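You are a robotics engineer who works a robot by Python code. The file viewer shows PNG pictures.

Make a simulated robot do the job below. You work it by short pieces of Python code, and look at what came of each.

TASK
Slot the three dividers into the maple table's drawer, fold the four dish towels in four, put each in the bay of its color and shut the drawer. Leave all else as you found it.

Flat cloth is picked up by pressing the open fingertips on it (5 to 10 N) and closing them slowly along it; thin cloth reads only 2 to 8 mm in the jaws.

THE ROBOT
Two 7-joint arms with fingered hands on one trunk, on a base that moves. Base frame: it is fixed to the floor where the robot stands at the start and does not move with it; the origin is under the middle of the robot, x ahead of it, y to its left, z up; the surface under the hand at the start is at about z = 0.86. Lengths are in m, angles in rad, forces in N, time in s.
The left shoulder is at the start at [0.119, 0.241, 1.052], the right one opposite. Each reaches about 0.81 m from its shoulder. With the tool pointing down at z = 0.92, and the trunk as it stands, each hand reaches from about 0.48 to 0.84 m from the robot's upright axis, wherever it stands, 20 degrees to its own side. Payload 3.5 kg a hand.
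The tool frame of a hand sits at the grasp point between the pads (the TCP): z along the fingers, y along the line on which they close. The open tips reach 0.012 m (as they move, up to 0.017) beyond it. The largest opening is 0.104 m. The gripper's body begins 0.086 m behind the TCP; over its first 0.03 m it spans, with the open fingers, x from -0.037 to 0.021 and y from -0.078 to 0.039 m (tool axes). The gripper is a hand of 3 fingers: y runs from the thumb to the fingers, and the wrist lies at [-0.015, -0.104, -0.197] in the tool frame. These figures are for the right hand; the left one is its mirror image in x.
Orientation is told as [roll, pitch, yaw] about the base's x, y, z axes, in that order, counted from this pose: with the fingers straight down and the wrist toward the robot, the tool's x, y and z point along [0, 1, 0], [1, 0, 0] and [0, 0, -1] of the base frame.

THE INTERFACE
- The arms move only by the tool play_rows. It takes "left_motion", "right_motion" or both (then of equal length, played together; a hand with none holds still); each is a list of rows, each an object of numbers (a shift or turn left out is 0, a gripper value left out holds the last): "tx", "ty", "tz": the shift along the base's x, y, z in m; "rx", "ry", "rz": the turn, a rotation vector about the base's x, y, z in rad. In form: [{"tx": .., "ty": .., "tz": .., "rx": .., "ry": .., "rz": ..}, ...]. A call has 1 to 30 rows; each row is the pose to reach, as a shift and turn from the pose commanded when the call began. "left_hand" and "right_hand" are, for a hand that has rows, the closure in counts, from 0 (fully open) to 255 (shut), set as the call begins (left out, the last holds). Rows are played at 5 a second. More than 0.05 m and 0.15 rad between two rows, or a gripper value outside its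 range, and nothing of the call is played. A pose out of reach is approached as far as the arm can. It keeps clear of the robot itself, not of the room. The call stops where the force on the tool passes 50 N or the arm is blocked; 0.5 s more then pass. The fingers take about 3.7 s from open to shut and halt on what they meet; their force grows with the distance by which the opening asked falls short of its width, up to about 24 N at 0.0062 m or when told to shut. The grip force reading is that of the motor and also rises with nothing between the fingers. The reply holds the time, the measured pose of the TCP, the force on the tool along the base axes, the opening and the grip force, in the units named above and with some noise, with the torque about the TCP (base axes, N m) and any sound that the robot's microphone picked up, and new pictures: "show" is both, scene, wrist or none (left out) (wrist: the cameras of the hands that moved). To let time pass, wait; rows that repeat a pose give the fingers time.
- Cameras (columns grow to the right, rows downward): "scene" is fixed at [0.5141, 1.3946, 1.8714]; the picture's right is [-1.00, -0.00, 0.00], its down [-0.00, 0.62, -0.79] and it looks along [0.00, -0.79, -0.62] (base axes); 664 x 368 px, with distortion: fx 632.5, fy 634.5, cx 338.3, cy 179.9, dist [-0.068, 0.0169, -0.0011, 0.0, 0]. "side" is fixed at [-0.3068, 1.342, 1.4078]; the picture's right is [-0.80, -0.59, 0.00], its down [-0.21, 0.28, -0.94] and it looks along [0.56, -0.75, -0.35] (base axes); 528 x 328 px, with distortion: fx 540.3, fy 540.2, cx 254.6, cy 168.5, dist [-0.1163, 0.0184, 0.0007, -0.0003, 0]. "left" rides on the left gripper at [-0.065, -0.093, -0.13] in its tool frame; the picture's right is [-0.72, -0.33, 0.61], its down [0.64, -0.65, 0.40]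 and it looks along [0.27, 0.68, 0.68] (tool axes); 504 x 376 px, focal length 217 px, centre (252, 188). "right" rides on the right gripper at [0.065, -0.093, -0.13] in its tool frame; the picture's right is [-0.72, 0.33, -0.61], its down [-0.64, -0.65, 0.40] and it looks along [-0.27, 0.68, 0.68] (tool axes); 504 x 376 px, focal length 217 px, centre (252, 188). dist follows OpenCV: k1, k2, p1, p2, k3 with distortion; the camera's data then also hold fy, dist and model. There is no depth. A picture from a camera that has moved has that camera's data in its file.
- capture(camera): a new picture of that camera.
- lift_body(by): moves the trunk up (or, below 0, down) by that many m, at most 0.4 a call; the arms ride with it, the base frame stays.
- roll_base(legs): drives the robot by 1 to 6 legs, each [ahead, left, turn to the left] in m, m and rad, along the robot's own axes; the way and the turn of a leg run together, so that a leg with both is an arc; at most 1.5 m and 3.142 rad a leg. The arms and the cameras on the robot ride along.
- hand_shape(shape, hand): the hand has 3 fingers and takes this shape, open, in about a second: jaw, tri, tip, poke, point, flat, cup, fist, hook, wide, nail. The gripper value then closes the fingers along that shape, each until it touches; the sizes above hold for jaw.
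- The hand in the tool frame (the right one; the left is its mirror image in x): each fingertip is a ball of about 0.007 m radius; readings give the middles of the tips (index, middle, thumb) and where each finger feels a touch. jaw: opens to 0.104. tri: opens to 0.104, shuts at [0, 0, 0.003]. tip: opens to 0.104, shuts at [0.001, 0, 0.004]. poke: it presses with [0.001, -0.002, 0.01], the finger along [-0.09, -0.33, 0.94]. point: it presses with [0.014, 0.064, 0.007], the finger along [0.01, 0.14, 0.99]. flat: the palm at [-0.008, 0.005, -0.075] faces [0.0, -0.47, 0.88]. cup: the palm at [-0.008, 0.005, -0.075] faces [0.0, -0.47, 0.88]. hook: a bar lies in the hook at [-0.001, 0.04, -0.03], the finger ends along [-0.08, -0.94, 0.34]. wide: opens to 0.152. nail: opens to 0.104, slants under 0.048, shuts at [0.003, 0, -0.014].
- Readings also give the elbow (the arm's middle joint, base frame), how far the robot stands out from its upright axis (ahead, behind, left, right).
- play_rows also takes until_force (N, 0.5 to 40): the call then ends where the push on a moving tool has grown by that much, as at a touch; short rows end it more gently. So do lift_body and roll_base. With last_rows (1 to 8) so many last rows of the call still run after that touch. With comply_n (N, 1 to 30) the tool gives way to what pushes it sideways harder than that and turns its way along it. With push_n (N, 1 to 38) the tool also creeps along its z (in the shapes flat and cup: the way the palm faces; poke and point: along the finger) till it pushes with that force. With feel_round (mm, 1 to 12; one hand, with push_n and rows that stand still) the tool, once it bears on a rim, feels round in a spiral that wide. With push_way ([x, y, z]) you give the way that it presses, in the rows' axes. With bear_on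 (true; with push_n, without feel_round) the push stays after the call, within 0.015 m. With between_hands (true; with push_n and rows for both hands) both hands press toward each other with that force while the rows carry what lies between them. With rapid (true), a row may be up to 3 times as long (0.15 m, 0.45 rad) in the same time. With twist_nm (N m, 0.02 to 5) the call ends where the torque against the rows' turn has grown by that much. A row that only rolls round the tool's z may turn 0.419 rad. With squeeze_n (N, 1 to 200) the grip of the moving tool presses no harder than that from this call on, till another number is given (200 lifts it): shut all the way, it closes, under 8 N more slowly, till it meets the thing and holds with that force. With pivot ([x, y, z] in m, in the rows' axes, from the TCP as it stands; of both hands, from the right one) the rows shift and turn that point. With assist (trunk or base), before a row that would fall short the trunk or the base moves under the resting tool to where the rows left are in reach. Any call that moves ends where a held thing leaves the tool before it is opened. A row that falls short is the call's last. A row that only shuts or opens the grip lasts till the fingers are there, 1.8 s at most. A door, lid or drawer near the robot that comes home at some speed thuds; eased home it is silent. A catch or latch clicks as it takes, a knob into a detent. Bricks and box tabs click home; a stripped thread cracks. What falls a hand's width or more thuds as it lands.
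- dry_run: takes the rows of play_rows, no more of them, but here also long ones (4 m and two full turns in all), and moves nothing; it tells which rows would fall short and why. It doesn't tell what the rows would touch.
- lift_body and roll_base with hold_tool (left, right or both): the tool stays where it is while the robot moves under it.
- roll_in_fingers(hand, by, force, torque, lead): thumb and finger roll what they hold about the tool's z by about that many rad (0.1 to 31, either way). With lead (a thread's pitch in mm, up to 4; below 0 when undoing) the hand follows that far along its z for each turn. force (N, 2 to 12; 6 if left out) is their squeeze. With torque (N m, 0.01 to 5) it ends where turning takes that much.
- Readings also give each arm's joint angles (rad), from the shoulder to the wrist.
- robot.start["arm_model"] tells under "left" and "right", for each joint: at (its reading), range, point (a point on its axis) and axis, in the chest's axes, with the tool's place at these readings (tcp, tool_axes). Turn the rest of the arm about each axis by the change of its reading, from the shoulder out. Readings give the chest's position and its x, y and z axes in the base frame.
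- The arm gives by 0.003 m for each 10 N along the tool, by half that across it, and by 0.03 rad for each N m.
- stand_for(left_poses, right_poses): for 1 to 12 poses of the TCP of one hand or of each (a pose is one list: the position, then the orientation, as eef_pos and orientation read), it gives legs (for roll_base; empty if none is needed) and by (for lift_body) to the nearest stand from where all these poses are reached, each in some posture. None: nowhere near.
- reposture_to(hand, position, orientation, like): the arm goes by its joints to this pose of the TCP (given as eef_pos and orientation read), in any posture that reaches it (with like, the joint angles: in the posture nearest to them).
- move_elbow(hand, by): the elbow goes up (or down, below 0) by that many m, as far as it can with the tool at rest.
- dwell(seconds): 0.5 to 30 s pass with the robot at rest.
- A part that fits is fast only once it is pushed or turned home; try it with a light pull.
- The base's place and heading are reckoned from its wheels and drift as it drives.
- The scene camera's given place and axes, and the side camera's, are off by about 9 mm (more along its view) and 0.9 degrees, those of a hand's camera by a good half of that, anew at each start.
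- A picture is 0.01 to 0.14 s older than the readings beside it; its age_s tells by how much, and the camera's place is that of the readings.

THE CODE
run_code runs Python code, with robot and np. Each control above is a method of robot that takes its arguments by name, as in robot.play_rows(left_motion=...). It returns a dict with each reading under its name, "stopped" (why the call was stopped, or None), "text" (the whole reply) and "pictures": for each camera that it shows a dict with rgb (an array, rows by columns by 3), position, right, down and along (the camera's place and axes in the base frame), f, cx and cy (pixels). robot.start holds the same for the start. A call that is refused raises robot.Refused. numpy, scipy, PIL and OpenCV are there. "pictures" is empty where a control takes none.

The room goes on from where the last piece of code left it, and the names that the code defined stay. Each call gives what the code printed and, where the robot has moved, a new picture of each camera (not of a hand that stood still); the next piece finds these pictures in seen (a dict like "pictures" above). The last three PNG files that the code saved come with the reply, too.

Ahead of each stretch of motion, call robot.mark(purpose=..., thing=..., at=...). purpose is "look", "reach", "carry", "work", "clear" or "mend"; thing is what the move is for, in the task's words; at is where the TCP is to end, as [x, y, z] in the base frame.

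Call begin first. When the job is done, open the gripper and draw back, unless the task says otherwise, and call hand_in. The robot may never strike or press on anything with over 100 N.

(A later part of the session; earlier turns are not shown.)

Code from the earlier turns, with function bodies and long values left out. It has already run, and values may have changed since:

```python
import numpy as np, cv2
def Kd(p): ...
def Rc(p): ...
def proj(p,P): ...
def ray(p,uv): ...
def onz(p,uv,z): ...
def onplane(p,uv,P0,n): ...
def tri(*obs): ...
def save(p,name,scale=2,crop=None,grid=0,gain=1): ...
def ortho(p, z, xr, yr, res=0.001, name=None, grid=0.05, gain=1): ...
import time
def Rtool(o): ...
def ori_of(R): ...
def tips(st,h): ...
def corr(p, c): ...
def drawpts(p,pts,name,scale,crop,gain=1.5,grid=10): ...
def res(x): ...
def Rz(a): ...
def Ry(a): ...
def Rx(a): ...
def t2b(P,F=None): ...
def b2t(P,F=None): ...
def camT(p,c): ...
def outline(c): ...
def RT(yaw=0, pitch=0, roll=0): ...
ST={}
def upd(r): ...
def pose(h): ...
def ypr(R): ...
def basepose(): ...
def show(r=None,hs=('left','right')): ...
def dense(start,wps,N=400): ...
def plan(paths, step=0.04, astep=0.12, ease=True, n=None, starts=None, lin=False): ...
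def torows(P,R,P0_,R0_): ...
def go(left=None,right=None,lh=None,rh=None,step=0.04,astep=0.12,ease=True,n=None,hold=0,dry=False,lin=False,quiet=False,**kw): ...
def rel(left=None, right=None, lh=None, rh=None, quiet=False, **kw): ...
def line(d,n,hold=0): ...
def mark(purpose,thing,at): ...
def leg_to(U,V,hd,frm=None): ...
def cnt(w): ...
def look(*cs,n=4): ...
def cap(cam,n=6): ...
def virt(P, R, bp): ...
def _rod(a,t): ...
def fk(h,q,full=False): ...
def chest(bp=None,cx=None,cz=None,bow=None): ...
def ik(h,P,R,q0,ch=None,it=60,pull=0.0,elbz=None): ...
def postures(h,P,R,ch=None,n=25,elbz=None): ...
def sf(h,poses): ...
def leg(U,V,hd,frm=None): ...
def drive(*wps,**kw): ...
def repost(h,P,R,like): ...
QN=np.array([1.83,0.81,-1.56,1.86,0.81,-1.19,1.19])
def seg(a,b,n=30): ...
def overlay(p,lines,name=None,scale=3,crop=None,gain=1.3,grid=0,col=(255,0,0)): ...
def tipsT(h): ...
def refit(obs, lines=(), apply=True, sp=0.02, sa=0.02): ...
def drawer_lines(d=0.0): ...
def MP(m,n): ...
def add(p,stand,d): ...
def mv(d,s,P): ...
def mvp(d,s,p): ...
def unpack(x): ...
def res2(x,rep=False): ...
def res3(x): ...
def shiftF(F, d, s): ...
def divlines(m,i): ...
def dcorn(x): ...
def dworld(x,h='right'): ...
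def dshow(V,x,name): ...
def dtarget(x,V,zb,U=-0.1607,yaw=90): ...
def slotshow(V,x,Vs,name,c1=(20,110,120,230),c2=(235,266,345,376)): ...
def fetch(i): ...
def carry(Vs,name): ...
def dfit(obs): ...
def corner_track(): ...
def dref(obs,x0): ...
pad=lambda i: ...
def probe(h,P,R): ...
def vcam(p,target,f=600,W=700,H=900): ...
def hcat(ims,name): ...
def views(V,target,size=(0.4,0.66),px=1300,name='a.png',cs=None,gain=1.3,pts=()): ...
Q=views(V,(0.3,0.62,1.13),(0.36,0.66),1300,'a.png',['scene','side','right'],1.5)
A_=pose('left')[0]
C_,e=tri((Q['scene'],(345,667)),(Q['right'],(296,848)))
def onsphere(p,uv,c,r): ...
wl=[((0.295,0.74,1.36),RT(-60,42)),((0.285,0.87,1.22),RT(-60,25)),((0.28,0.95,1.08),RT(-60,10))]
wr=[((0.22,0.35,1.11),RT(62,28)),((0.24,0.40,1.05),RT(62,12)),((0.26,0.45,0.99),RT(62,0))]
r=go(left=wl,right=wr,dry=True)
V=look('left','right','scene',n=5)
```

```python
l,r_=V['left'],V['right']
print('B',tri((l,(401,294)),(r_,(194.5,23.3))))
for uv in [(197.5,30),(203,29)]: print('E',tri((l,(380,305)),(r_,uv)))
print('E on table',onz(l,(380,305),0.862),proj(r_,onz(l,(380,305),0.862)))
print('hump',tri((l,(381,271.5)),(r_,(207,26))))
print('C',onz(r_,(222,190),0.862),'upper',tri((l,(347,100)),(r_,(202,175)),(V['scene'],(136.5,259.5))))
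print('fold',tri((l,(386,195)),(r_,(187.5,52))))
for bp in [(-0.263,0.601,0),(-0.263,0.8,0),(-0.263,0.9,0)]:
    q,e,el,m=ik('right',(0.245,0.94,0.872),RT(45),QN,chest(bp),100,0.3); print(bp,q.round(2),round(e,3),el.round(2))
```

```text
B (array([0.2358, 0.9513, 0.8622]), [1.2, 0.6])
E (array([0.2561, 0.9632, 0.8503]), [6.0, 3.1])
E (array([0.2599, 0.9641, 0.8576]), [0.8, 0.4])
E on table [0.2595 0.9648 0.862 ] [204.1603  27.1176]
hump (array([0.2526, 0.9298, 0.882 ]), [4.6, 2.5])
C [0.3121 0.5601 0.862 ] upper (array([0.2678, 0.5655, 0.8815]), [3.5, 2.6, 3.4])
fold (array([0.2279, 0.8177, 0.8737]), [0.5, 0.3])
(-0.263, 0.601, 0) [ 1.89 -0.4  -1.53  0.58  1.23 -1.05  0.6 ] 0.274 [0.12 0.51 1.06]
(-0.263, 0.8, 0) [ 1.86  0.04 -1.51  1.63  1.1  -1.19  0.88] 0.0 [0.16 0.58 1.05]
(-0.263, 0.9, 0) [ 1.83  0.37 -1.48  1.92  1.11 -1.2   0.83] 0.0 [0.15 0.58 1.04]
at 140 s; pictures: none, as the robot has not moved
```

```python
mark('reach','red towel',(0.25,0.95,0.872))
drive((-0.265,0.87,0),hold_tool='left')
wl=[((0.36,0.99,1.06),RT(-50,10)),((0.42,1.02,1.03),RT(-40,12))]
wr=[((0.19,0.79,0.99),RT(55,0)),((0.20,0.88,0.96),RT(45,0))]
r=go(left=wl,right=wr,dry=True)
if r['text'].count('every row'):
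    go(left=wl,right=wr,step=0.025)
    V=look('left','right',n=3)
    hcat([ortho(V[c],0.862,(0.1,0.48),(0.7,1.13),0.0005,None,0.05,1.2) for c in('left','right')],'a.png')
```

```text
t=145.5 stopped=None base [-0.267  0.862 -0.125] chest z 1.056
  left [0.2802 0.9414 1.0797] [-60.2  10.    0. ] F [-0.3  0.6  0.1] w 0.0 gf 24.6 elb [0.11 1.26 1.1 ] q [1.97, 0.64, -1.03, 1.69, 1.7, -1.35, 0.08]
  right [0.2562 0.7047 0.9897] [61.5 -0.  -0.1] F [ 0.6  0.1 -0.5] w 0.0365 gf 0.1 elb [0.03 0.4  1.16] q [2.44, 0.91, -1.87, 1.87, 2.07, -1.0, -0.18]
7 rows: every row is in reach
left fingertips at the last pose, as now bent (base frame): [[1.237, 0.85, 1.027], [1.257, 0.855, 1.026], [1.245, 0.854, 1.028]]
right fingertips at the last pose, as now bent (base frame): [[1.01, 0.805, 0.956], [1.018, 0.789, 0.957], [0.967, 0.777, 0.957]]
t=148.1 stopped=None base [-0.267  0.862 -0.24 ] chest z 1.0558
  left [0.4204 1.0199 1.0298] [-39.9  11.9   0.1] F [ 0.2 -0.5  0.1] w 0.0 gf 24.3 elb [0.11 1.26 1.07] q [1.9, 0.62, -1.1, 1.32, 1.48, -1.2, -0.01]
  right [0.1997 0.88   0.96  ] [45.3  0.1 -0.1] F [ 0.6 -0.9 -0.1] w 0.0367 gf 0.0 elb [0.07 0.53 1.24] q [2.59, 0.38, -1.97, 2.05, 1.61, -0.76, 0.95]
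  | left joints allow a turn about the tool's z of: [0.873, -2.269]
  | right joints allow a turn about the tool's z of: [2.793, -3.142]
at 148 s; pictures: scene, right, left, side, a.png
```

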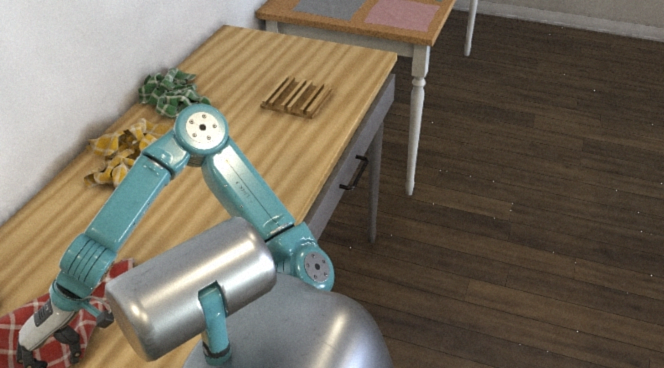

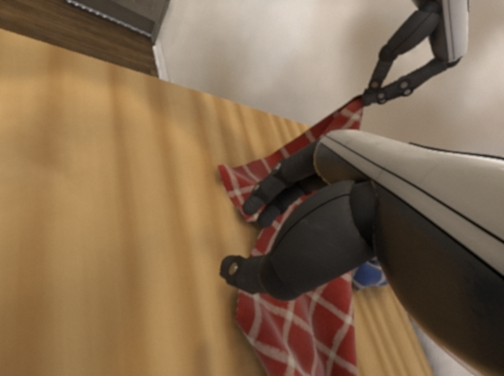

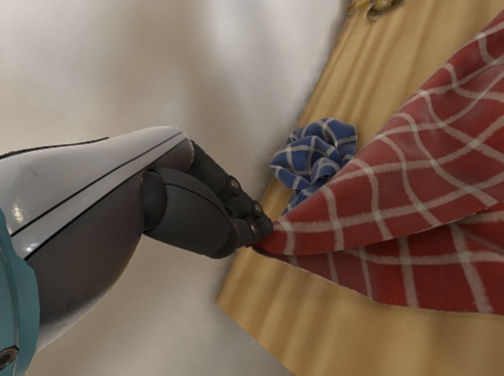

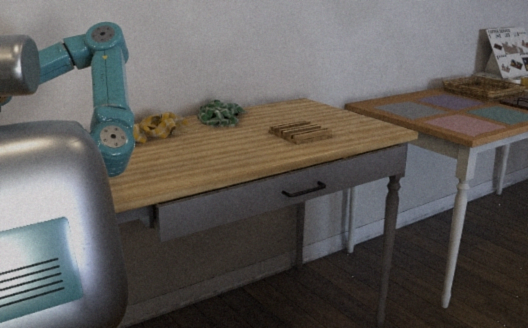

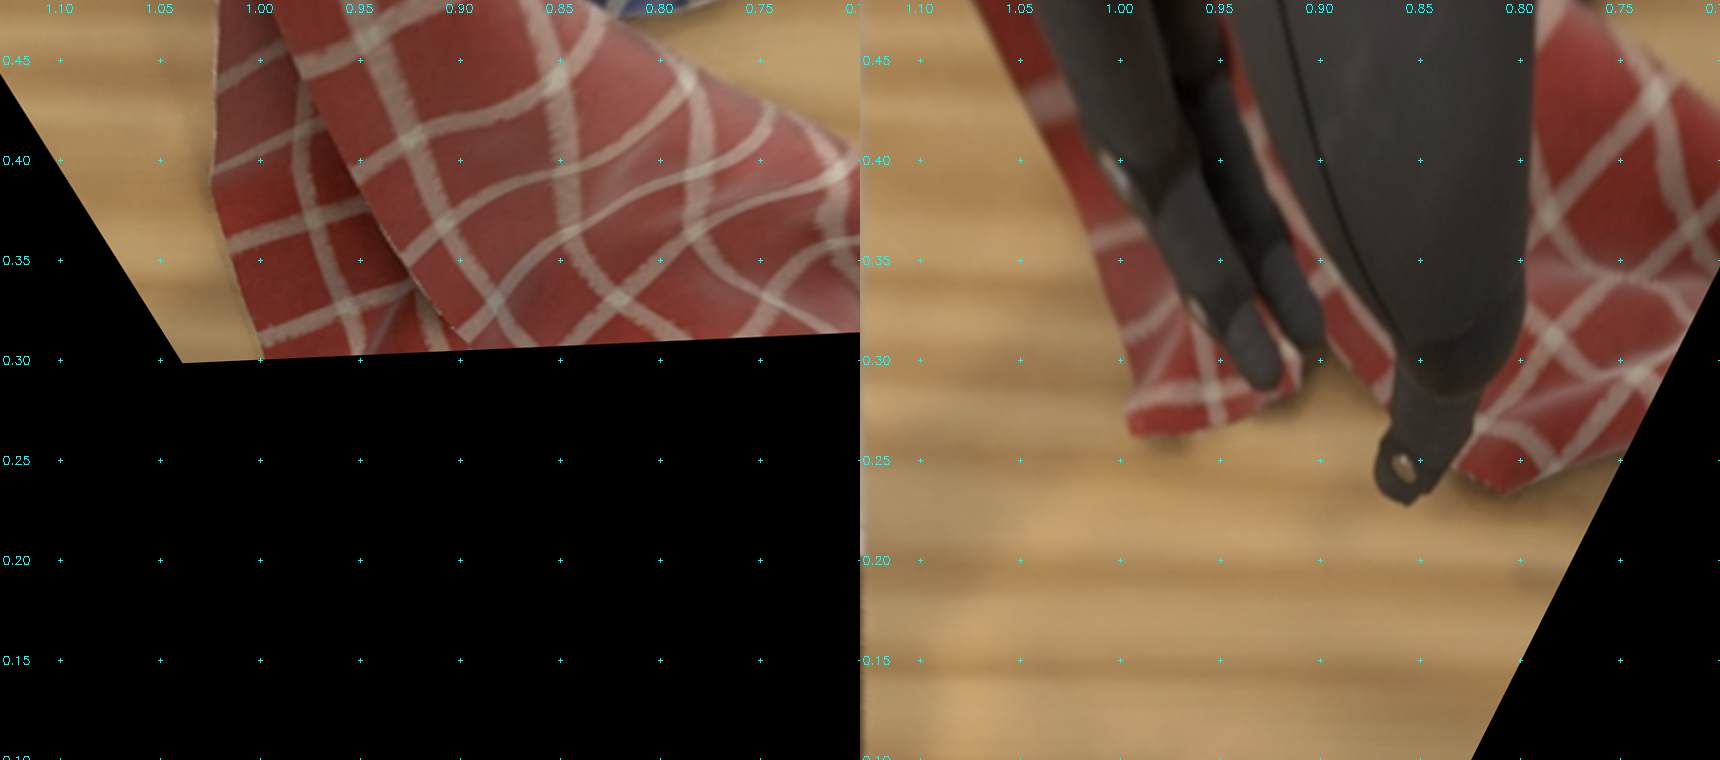

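```python
Va=V
wr=[((0.235,0.94,0.935),RT(25,0)),((0.265,0.97,0.912),RT(5,0))]
go(right=wr,step=0.025)
V=look('right','left',n=3)
hcat([save(Va['right'],None,7,(195,140,285,240),10,1.3),save(V['right'],None,5,(130,150,300,300),10,1.3)],'a.png')
```

```text
t=150.2 stopped=None base [-0.267  0.862 -0.125] chest z 1.0551
  right [0.2647 0.9696 0.9121] [ 4.9 -0.2  0.1] F [ 0.1 -0.4  0.5] w 0.0367 gf 0.0 elb [0.11 0.68 1.19] q [2.4, -0.11, -1.93, 1.56, 1.46, -1.17, 1.65]
  | right joints allow a turn about the tool's z of: [0.873, -2.269]
at 150 s; pictures: scene, right, side, a.png
```

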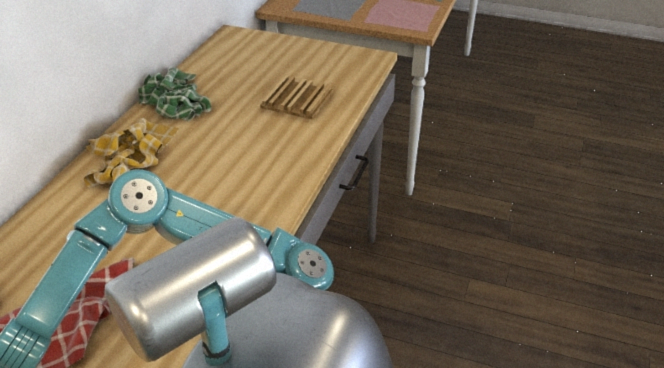

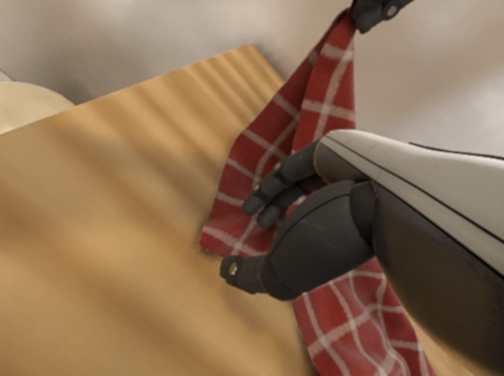

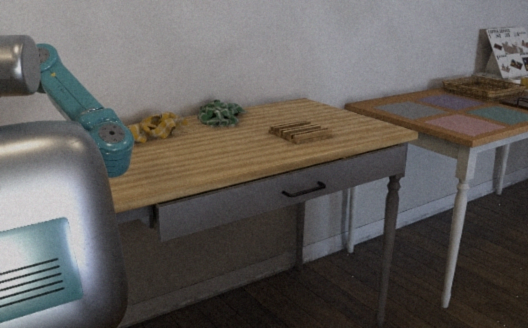

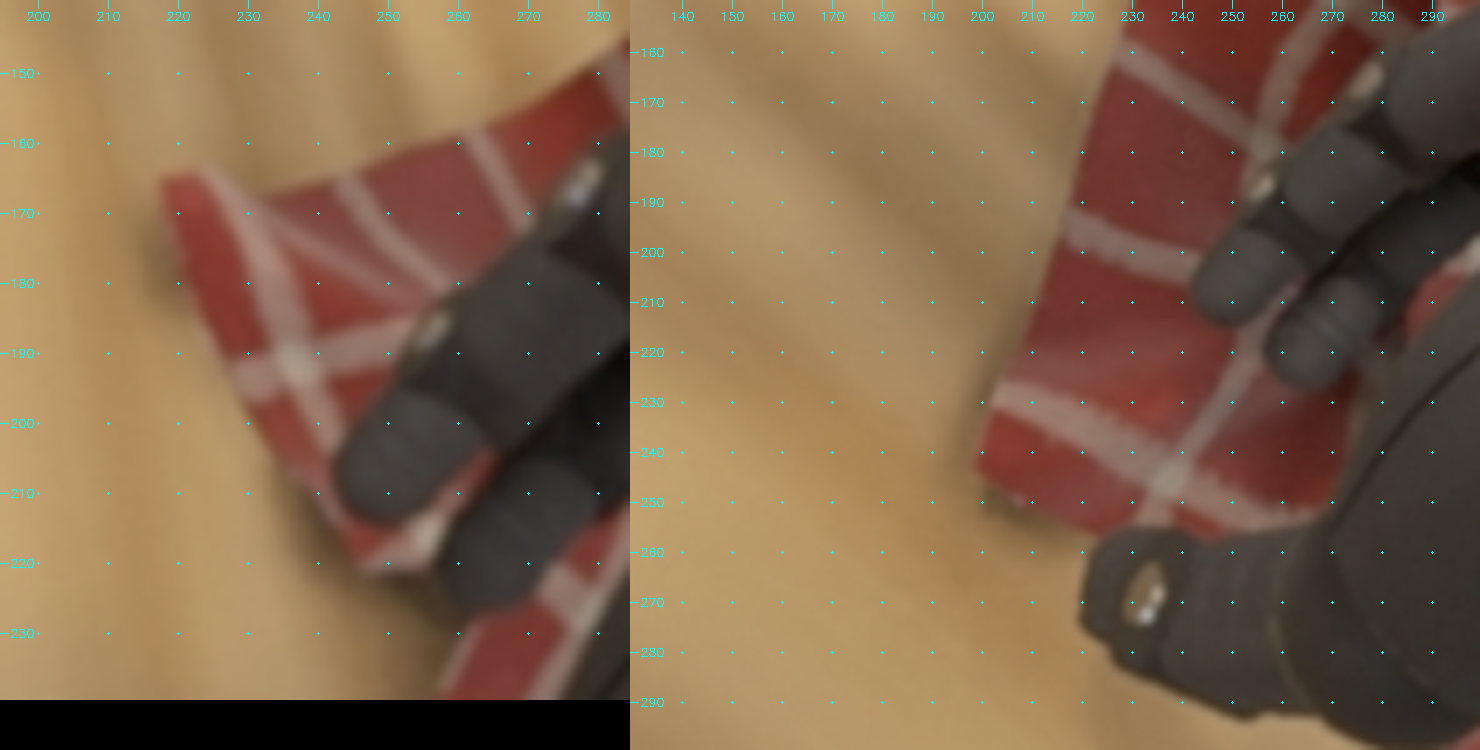

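```python
a,b=Va['right'],V['right']
B_,e=tri((a,(217.3,165)),(b,(198,243.5))); print(B_,e)
print('cross',tri((a,(237,192)),(b,(237.5,245))),'s2',tri((a,(243.5,165)),(b,(216,194.5))),'bc',tri((a,(229,194.5)),(b,(232,258))))
lib10=r'''
def pinch(hs,force=6,z0=0.8725):
    # hs: hands, standing about 8 mm over the cloth
    a={h:[(0,0,min(0,z0-pose(h)[0][2])*k) for k in(0.6,1,1,1)] for h in hs}
    rel(**a,push_n=force,quiet=True)
    zs={h:pose(h)[0][2] for h in hs}
    r=rel(**{h:[(0,0,0)]*6 for h in hs},**{h[0]+'h':255 for h in hs},push_n=force)
    for h in hs: print(h,'z at touch',zs[h],ST[h+'_fingertips'])
    return r
'''
open('lib.py','a').write(lib10); exec(lib10)
```

```text
[0.2518 0.9871 0.8755] [0.4, 0.6]
cross (array([0.2812, 0.9524, 0.8648]), [0.1, 0.2]) s2 (array([0.3109, 0.9986, 0.8617]), [0.4, 0.6]) bc (array([0.2684, 0.95  , 0.8625]), [0.1, 0.2])
at 150 s; pictures: none, as the robot has not moved
```

```python
g=np.array([0.272,0.972,0.872])
mark('reach','red towel',g)
go(right=[(g+[0,0,0.02],RT(10)),(g+[0,0,0.008],RT(10))],n=3,quiet=True)
mark('work','red towel',g)
pinch(['right'])
P,R=pose('right')
wr=[(P+[0,-0.005,0.04],R),((0.27,0.92,1.03),RT(22,8))]
wl=[((0.41,1.03,1.05),RT(-40,12)),((0.38,1.07,1.10),RT(-42,15))]
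go(left=wl,right=wr,step=0.03)
```

```text
t=155.8 stopped=None base [-0.267  0.862 -0.125] chest z 1.0565
  right [0.2732 0.9725 0.8741] [ 9.7 -0.   0. ] F [ 0.1 -2.   5.9] w 0.0 gf 24.0 elb [0.13 0.67 1.15] q [2.21, -0.08, -1.88, 1.56, 1.26, -1.19, 1.6]
  | right joints allow a turn about the tool's z of: [0.873, -2.094]
right z at touch 0.873 [[0.0055, 0.0029, 0.0041], [-0.01, 0.0021, 0.0047], [-0.0013, -0.0088, 0.0038]]
t=157.9 stopped=None base [-0.267  0.862 -0.125] chest z 1.0559
  left [0.3799 1.0705 1.0995] [-41.7  14.8  -0.2] F [ 0.3  0.  -0.7] w 0.0 gf 23.5 elb [0.08 1.29 1.09] q [1.97, 0.75, -1.0, 1.38, 1.61, -1.33, -0.07]
  right [0.2695 0.9196 1.0266] [22.3  8.1 -0.3] F [-0.3  0.1 -0.8] w 0.0 gf 23.6 elb [0.12 0.58 1.19] q [2.34, 0.24, -1.58, 1.77, 1.32, -1.29, 1.25]
  | left joints allow a turn about the tool's z of: [0.873, -2.443]
  | right joints allow a turn about the tool's z of: [1.745, -2.269]
at 158 s; pictures: scene, right, left, side
```

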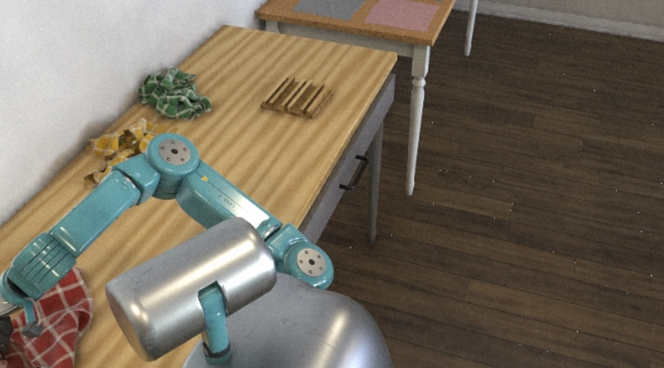

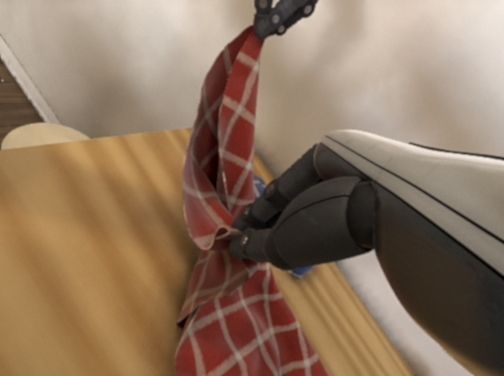

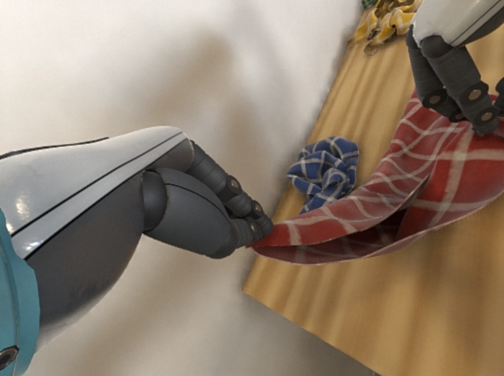

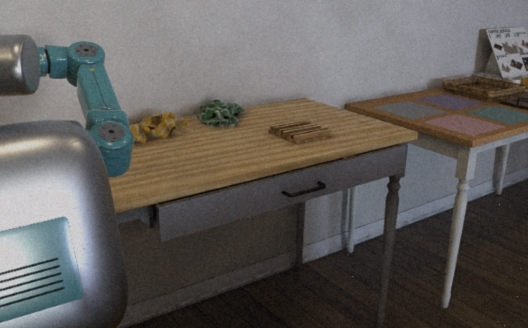

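```python
wl=[((0.31,1.065,1.24),RT(-48,30)),((0.22,1.06,1.38),RT(-55,45))]
wr=[((0.24,0.83,1.22),RT(42,28)),((0.22,0.79,1.38),RT(55,45))]
r=go(left=wl,right=wr,dry=True)
if r['text'].count('every row'):
    mark('work','red towel',(0.22,0.925,1.38)); go(left=wl,right=wr,step=0.03)
    V=look('left','right','scene','side',n=2)
    Q=views(V,(0.22,0.925,1.18),(0.5,0.6),1000,'a.png',['left','right','scene'],1.3)
```

```text
11 rows: every row is in reach
left fingertips at the last pose, as now bent (base frame): [[1.061, 0.951, 1.376], [1.082, 0.951, 1.378], [1.07, 0.953, 1.378]]
right fingertips at the last pose, as now bent (base frame): [[0.981, 0.705, 1.38], [0.991, 0.692, 1.378], [0.978, 0.694, 1.371]]
t=165.4 stopped=None base [-0.267  0.862 -0.125] chest z 1.0558
  left [0.2196 1.0593 1.3806] [-55.3  45.3   0. ] F [ 0.3 -0.5 -0.5] w 0.0 gf 23.8 elb [0.04 1.3  1.18] q [2.35, 0.76, -0.69, 1.32, 1.9, -1.37, 0.01]
  right [0.2197 0.7898 1.3799] [55.1 45.   0.1] F [-0.3  0.3 -3.4] w 0.0 gf 24.2 elb [0.05 0.46 1.22] q [2.49, 0.65, -1.0, 1.45, 1.86, -1.09, 0.24]
  | left joints allow a turn about the tool's z of: [0.873, -2.094]
  | right joints allow a turn about the tool's z of: [2.094, -1.222]
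at 169 s; pictures: scene, right, left, side, a.png
```

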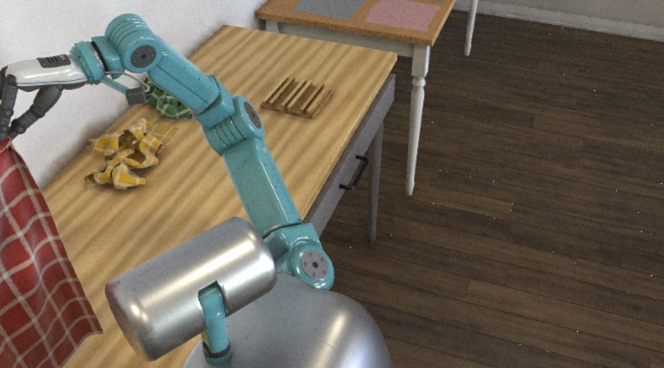

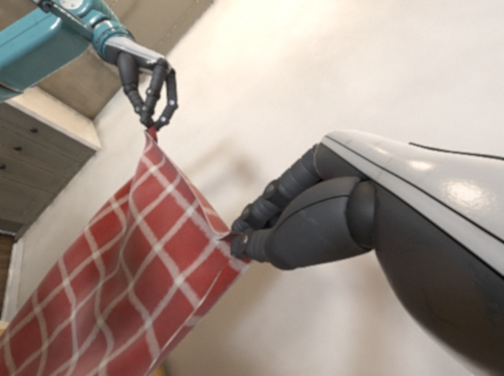

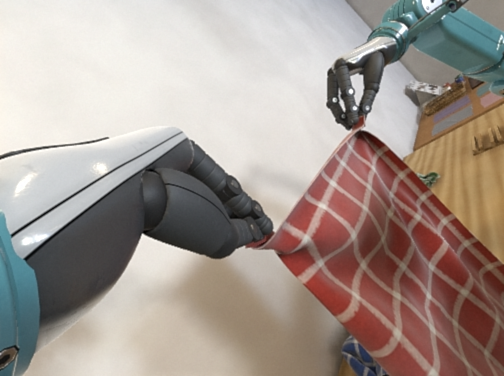

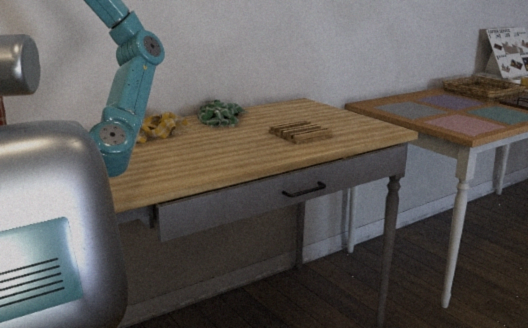

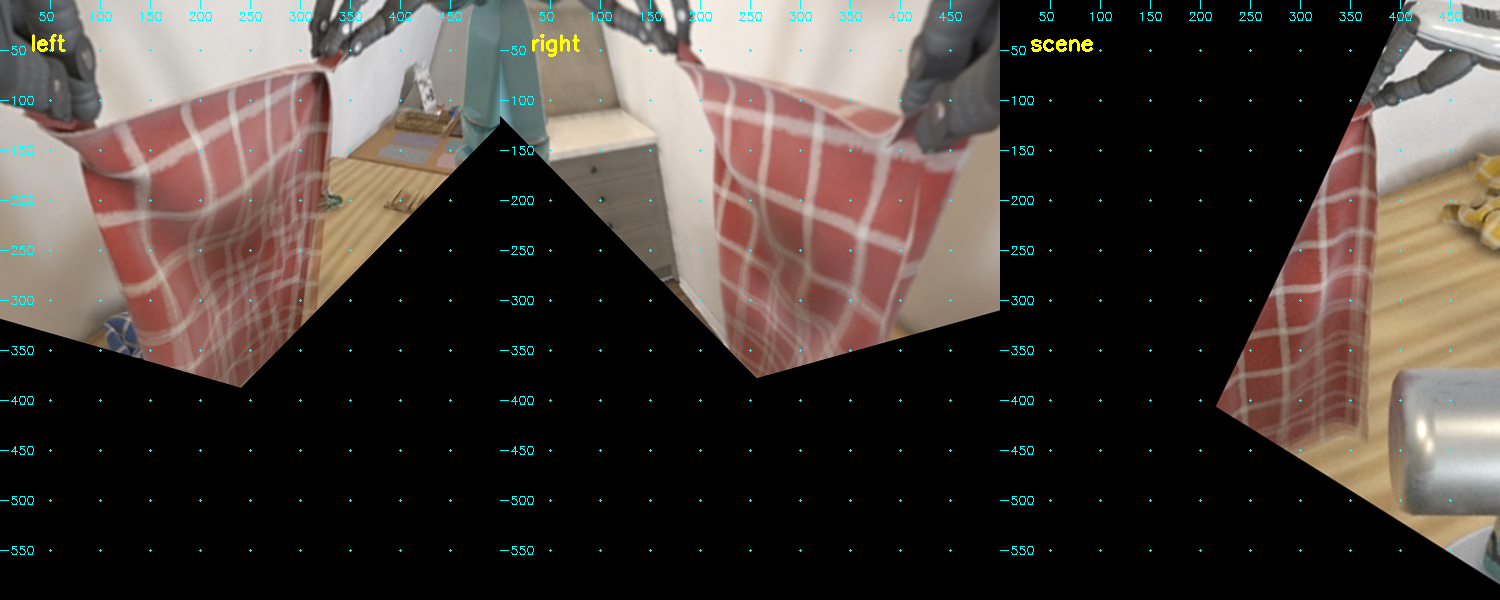

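```python
V0,hw=0.935,0.149
def both(L):
    # L: (U,z,yaw,pitch[,half width]) for a mirrored pair of hands
    return dict(left=[((e[0],V0+(e[4] if len(e)>4 else hw),e[1]),RT(-e[2],e[3])) for e in L],right=[((e[0],V0-(e[4] if len(e)>4 else hw),e[1]),RT(e[2],e[3])) for e in L])
w1=both([(0.11,1.36,68,45)])
w2=both([(0.135,1.32,66,43),(0.30,1.17,55,32),(0.46,1.04,45,22)])
r=go(left=w1['left']+w2['left'],right=w1['right']+w2['right'],dry=True)
if r['text'].count('every row'):
    mark('work','red towel',(0.46,V0,1.04)); go(**w1,step=0.015,quiet=True); go(**w2,step=0.024)
    V=look('left','right','scene',n=2)
    hcat([ortho(V[c],0.862,(0.0,0.56),(0.66,1.16),0.0009,None,0.05,1.2) for c in('left','right','scene')],'a.png')
```

```text
17 rows: every row is in reach
left fingertips at the last pose, as now bent (base frame): [[1.296, 0.898, 1.036], [1.317, 0.9, 1.036], [1.305, 0.901, 1.038]]
right fingertips at the last pose, as now bent (base frame): [[1.208, 0.624, 1.038], [1.214, 0.609, 1.036], [1.201, 0.612, 1.033]]
t=178.1 stopped=None base [-0.267  0.862 -0.125] chest z 1.0566
  left [0.4592 1.0824 1.0403] [-45.2  22.4  -0.6] F [ 0.1 -5.7 -0.5] w 0.0 gf 23.6 elb [0.11 1.26 1.05] q [1.78, 0.63, -0.87, 1.07, 1.62, -1.16, -0.45]
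  right [0.4596 0.7881 1.0405] [45.1 22.   0.6] F [-0.8  6.1 -1.3] w 0.0 gf 24.2 elb [0.13 0.51 1.09] q [1.96, 0.47, -1.28, 1.16, 1.64, -0.9, -0.12]
  | left joints allow a turn about the tool's z of: [0.349, -2.269]
  | right joints allow a turn about the tool's z of: [1.92, -0.524]
at 181 s; pictures: scene, right, left, side, a.png
```

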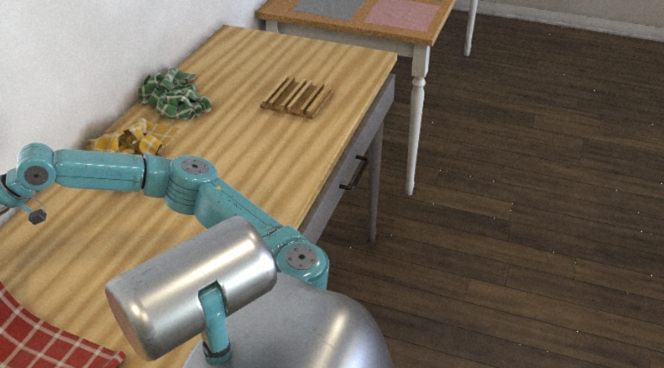

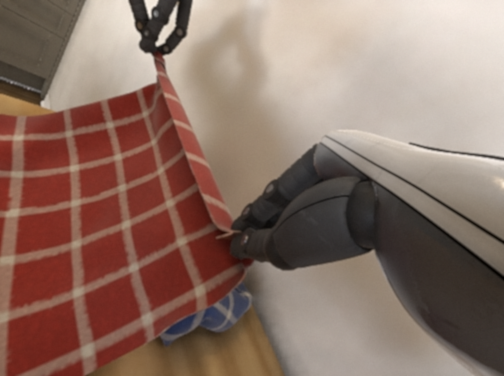

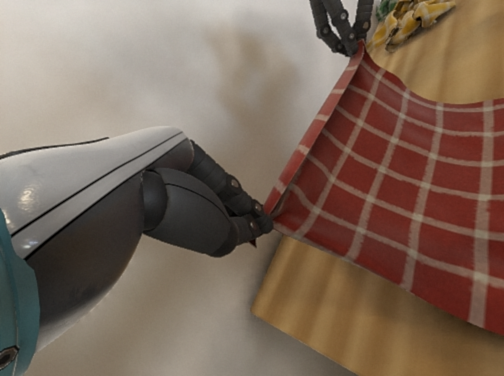

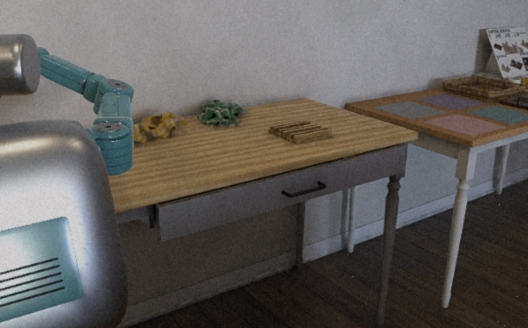

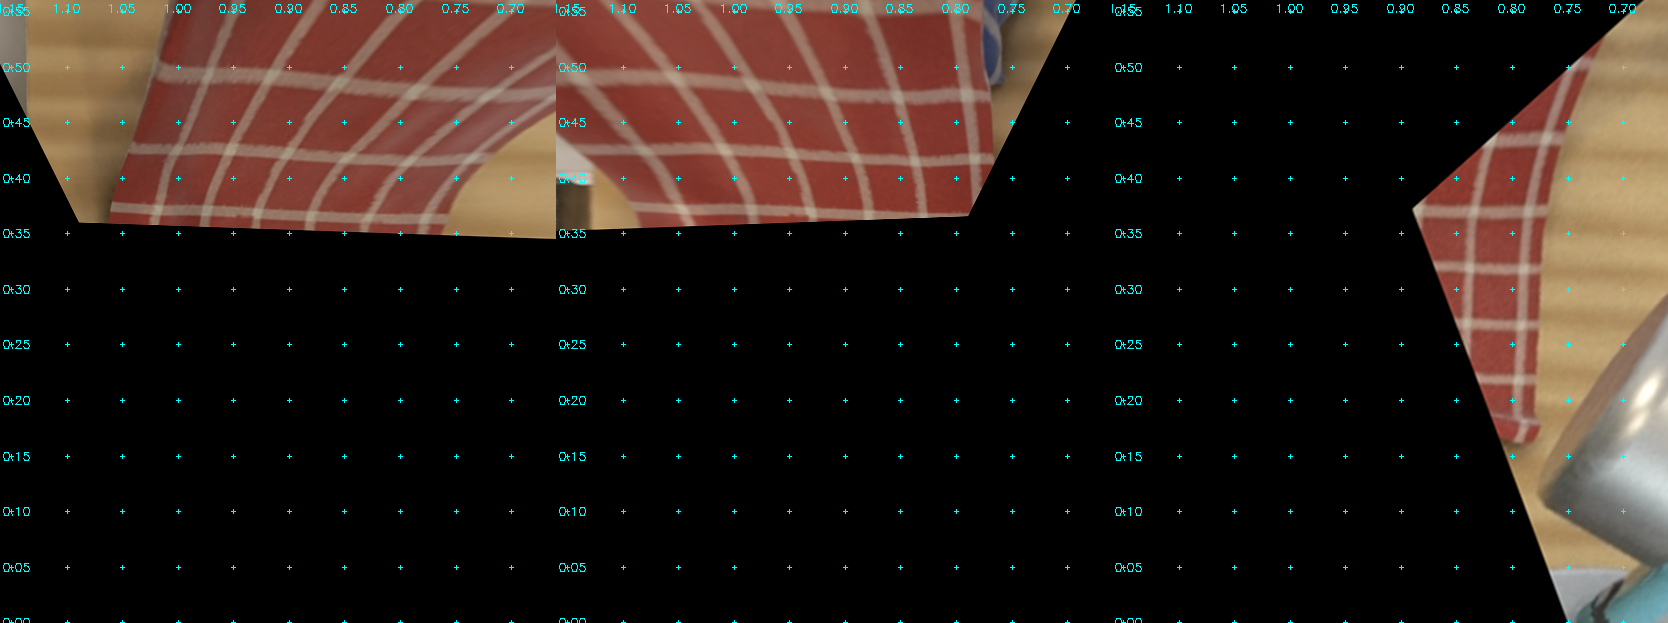

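```python
V=look('scene',n=6)
save(V['scene'],'a.png',9,(0,275,150,368),10,1.3);
```

```text
at 187 s; pictures: a.png
```

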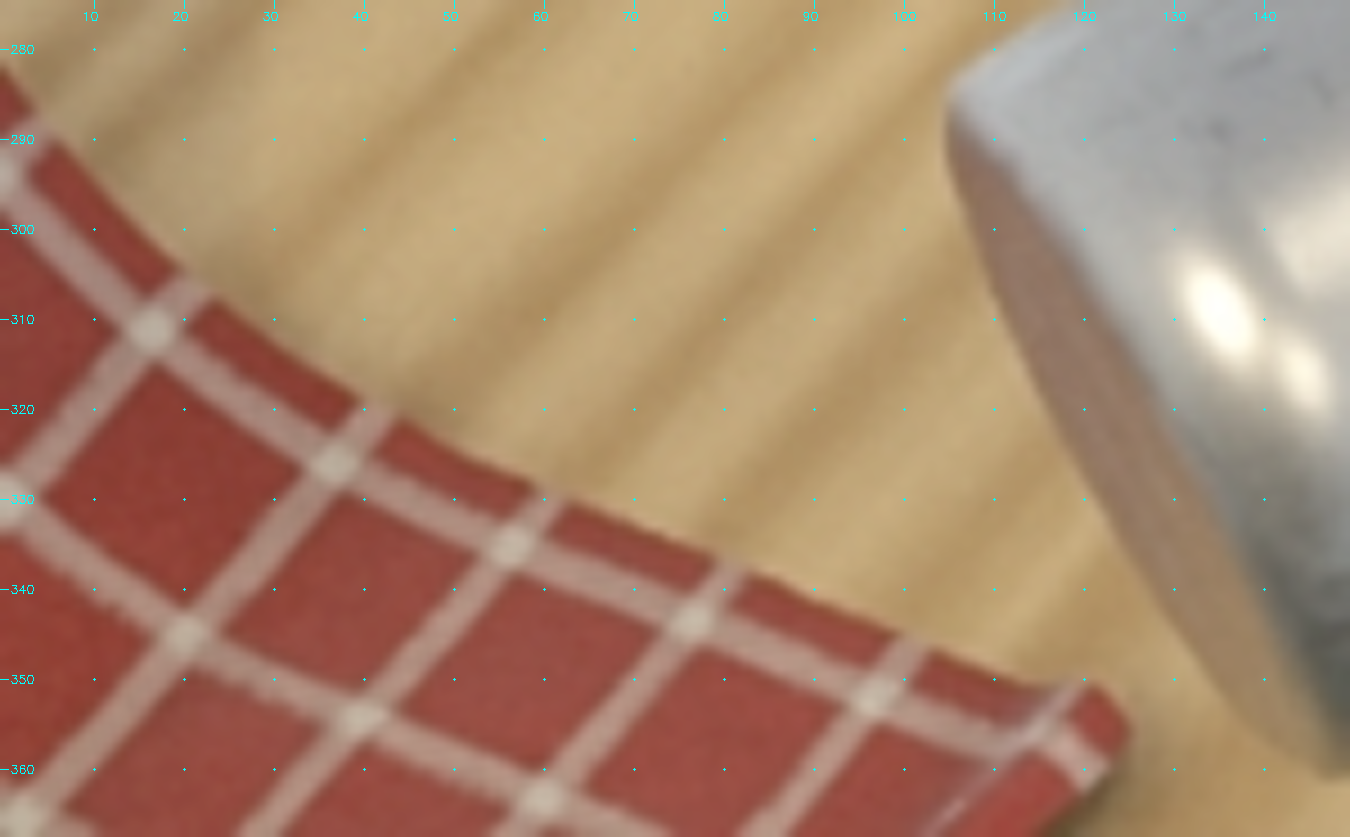

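```python
hw=0.1445
w2=both([(0.51,1.035,38,27),(0.565,1.03,32,32)])
r=go(**w2,dry=True)
if r['text'].count('every row'):
    mark('mend','red towel',(0.565,V0,1.03)); go(**w2,step=0.015)
    V=look('scene',n=1)
    save(V['scene'],'a.png',6,(0,245,150,368),10,1.3)
```

```text
4 rows: every row is in reach
left fingertips at the last pose, as now bent (base frame): [[1.397, 0.86, 1.027], [1.417, 0.866, 1.027], [1.404, 0.864, 1.03]]
right fingertips at the last pose, as now bent (base frame): [[1.311, 0.59, 1.028], [1.314, 0.574, 1.027], [1.303, 0.581, 1.022]]
t=192.6 stopped=None base [-0.267  0.862 -0.24 ] chest z 1.0566
  left [0.5653 1.0796 1.0294] [-32.   31.7  -0. ] F [-0.1 -3.7 -0.7] w 0.0 gf 23.1 elb [0.14 1.19 1.07] q [1.84, 0.36, -0.86, 0.55, 1.56, -0.86, -0.63]
  right [0.5647 0.789  1.0297] [31.8 31.9  0.2] F [-0.5  3.3 -1.7] w 0.0 gf 24.5 elb [0.15 0.59 1.08] q [1.91, 0.21, -1.24, 0.66, 1.52, -0.64, -0.2]
  | left joints allow a turn about the tool's z of: [0.0, 0.0]
  | right joints allow a turn about the tool's z of: [0.0, 0.0]
at 193 s; pictures: scene, right, left, side, a.png
```

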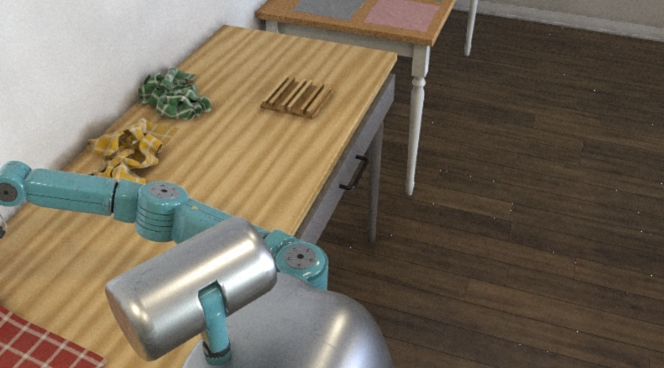

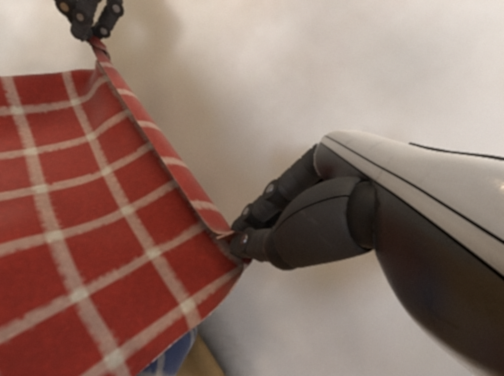

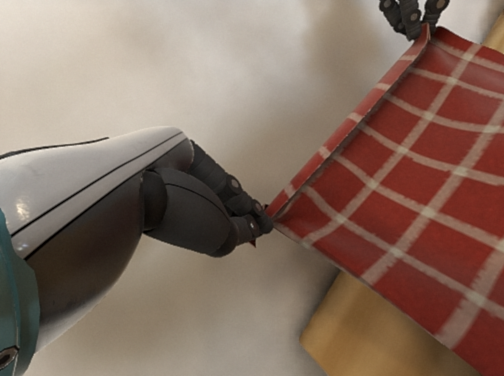

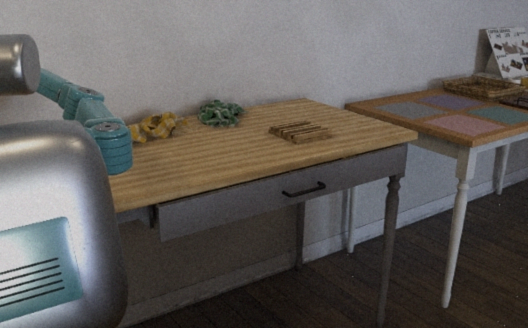

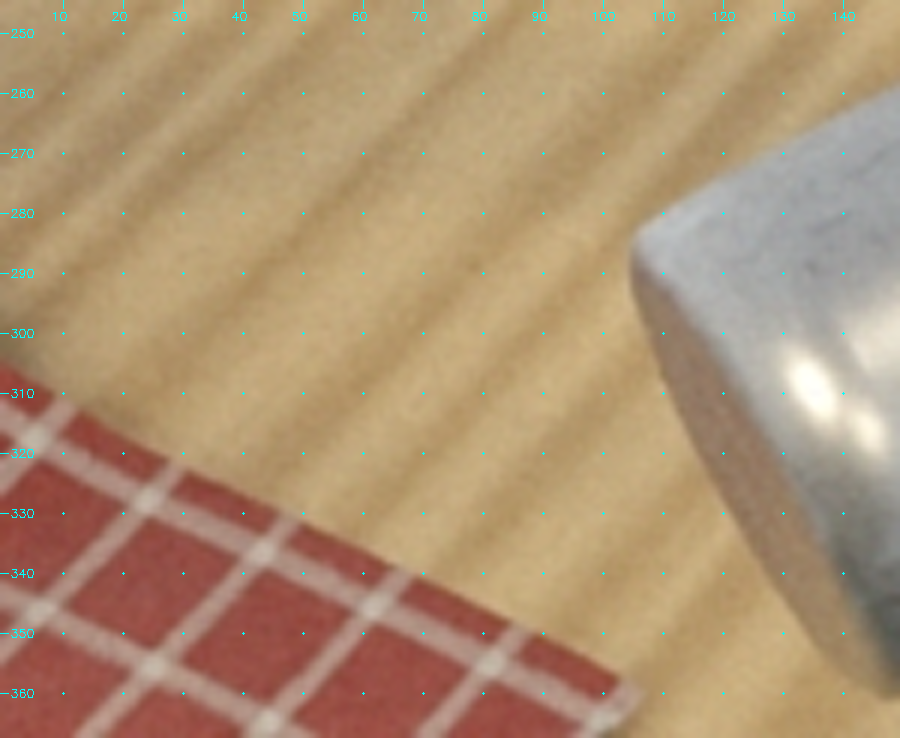

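```python
print(onz(V['scene'],(106.3,360),0.861))
hw=0.141
w2=both([(0.48,1.08,42,25),(0.37,1.05,55,15),(0.275,0.975,65,8)])
r=go(**w2,dry=True)
if r['text'].count('every row'):
    mark('work','red towel',(0.205,V0,0.88)); go(**w2,step=0.024)
    V=look('left','right','scene',n=1)
    hcat([ortho(V[c],0.862,(0.08,0.56),(0.72,1.16),0.0008,None,0.05,1.2) for c in('left','right','scene')],'a.png')
```

```text
[0.1911 0.8028 0.861 ]
10 rows: every row is in reach
left fingertips at the last pose, as now bent (base frame): [[1.12, 0.954, 0.973], [1.14, 0.949, 0.97], [1.129, 0.952, 0.976]]
right fingertips at the last pose, as now bent (base frame): [[1.033, 0.687, 0.972], [1.043, 0.675, 0.971], [1.03, 0.675, 0.97]]
t=200.6 stopped=None base [-0.267  0.862 -0.125] chest z 1.0556
  left [0.2754 1.0775 0.9763] [-64.8   8.2   0.3] F [ 0.5 -2.5 -0.1] w 0.0 gf 24.3 elb [0.03 1.35 1.02] q [1.61, 1.0, -0.88, 1.79, 1.82, -1.33, -0.36]
  right [0.2757 0.7923 0.9745] [65.1  8.2 -0.7] F [ 1.3  2.9 -1. ] w 0.0 gf 24.4 elb [0.09 0.44 1.08] q [1.93, 0.74, -1.32, 1.85, 1.71, -1.05, -0.01]
  | left joints allow a turn about the tool's z of: [2.443, -3.665]
  | right joints allow a turn about the tool's z of: [3.491, -2.618]
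at 202 s; pictures: scene, right, left, side, a.png
```

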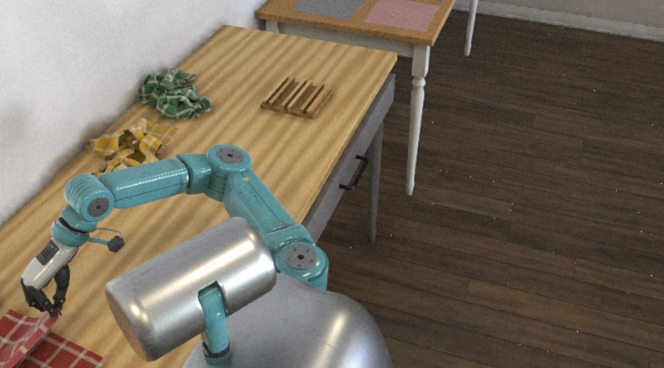

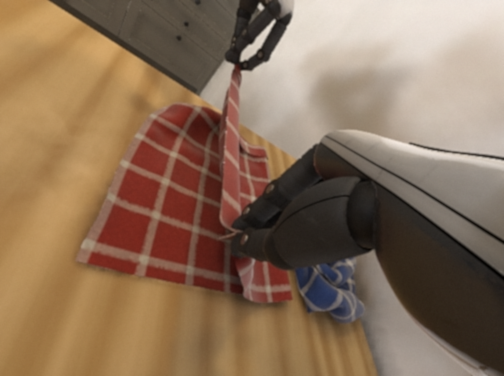

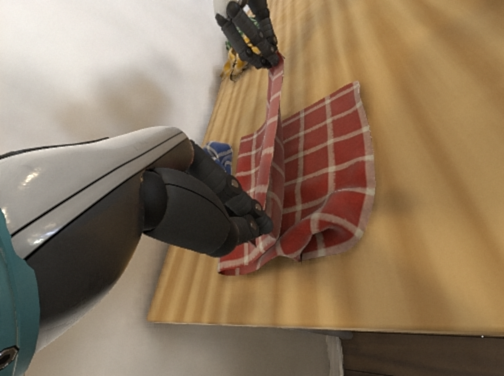

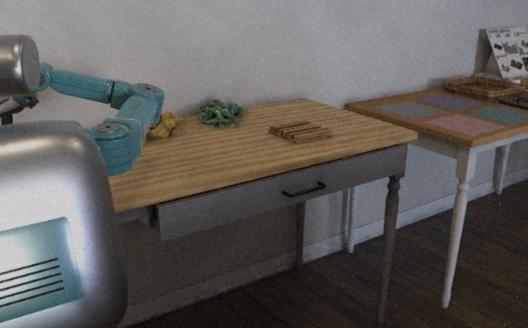

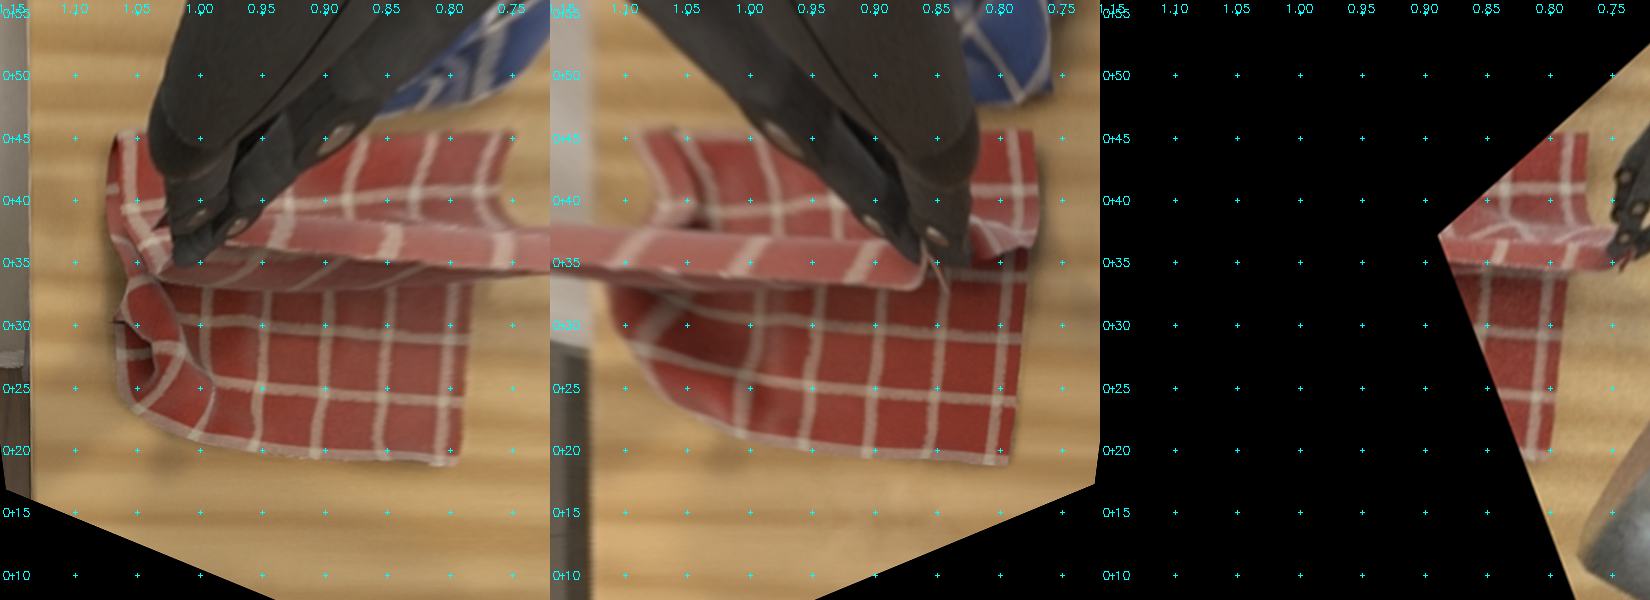

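```python
hw=0.137
w1=both([(0.33,1.10,62,18),(0.27,1.28,64,32),(0.17,1.41,70,42),(0.06,1.42,75,45)])
w2=both([(0.10,1.385,72,44),(0.17,1.31,66,41),(0.34,1.15,52,33),(0.46,1.06,42,28),(0.54,1.03,34,30)])
r=go(left=w1['left']+w2['left'],right=w1['right']+w2['right'],dry=True)
if r['text'].count('every row'):
    mark('mend','red towel',(0.06,V0,1.42)); go(**w1,step=0.028)
    time.sleep(1.0)
    V=look('left','right','scene','side',n=1)
```

```text
32 rows: every row is in reach
left fingertips at the last pose, as now bent (base frame): [[1.369, 0.86, 1.026], [1.39, 0.865, 1.026], [1.378, 0.863, 1.03]]
right fingertips at the last pose, as now bent (base frame): [[1.29, 0.608, 1.029], [1.293, 0.593, 1.027], [1.282, 0.6, 1.023]]
t=206.8 stopped=None base [-0.267  0.862 -0.125] chest z 1.0551
  left [0.0601 1.0735 1.4193] [-75.   44.6   0.4] F [-0.1  0.8  0.2] w 0.0 gf 23.7 elb [0.02 1.3  1.21] q [2.5, 0.75, -0.51, 1.27, 2.19, -1.6, 0.1]
  right [0.0604 0.7975 1.4206] [74.9 45.   0.3] F [-0.2  0.  -2.4] w 0.0 gf 24.1 elb [0.03 0.46 1.24] q [2.59, 0.63, -0.8, 1.47, 2.16, -1.21, 0.25]
  | left joints allow a turn about the tool's z of: [0.873, -1.396]
  | right joints allow a turn about the tool's z of: [1.571, -1.396]
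at 210 s; pictures: scene, right, left, side
```

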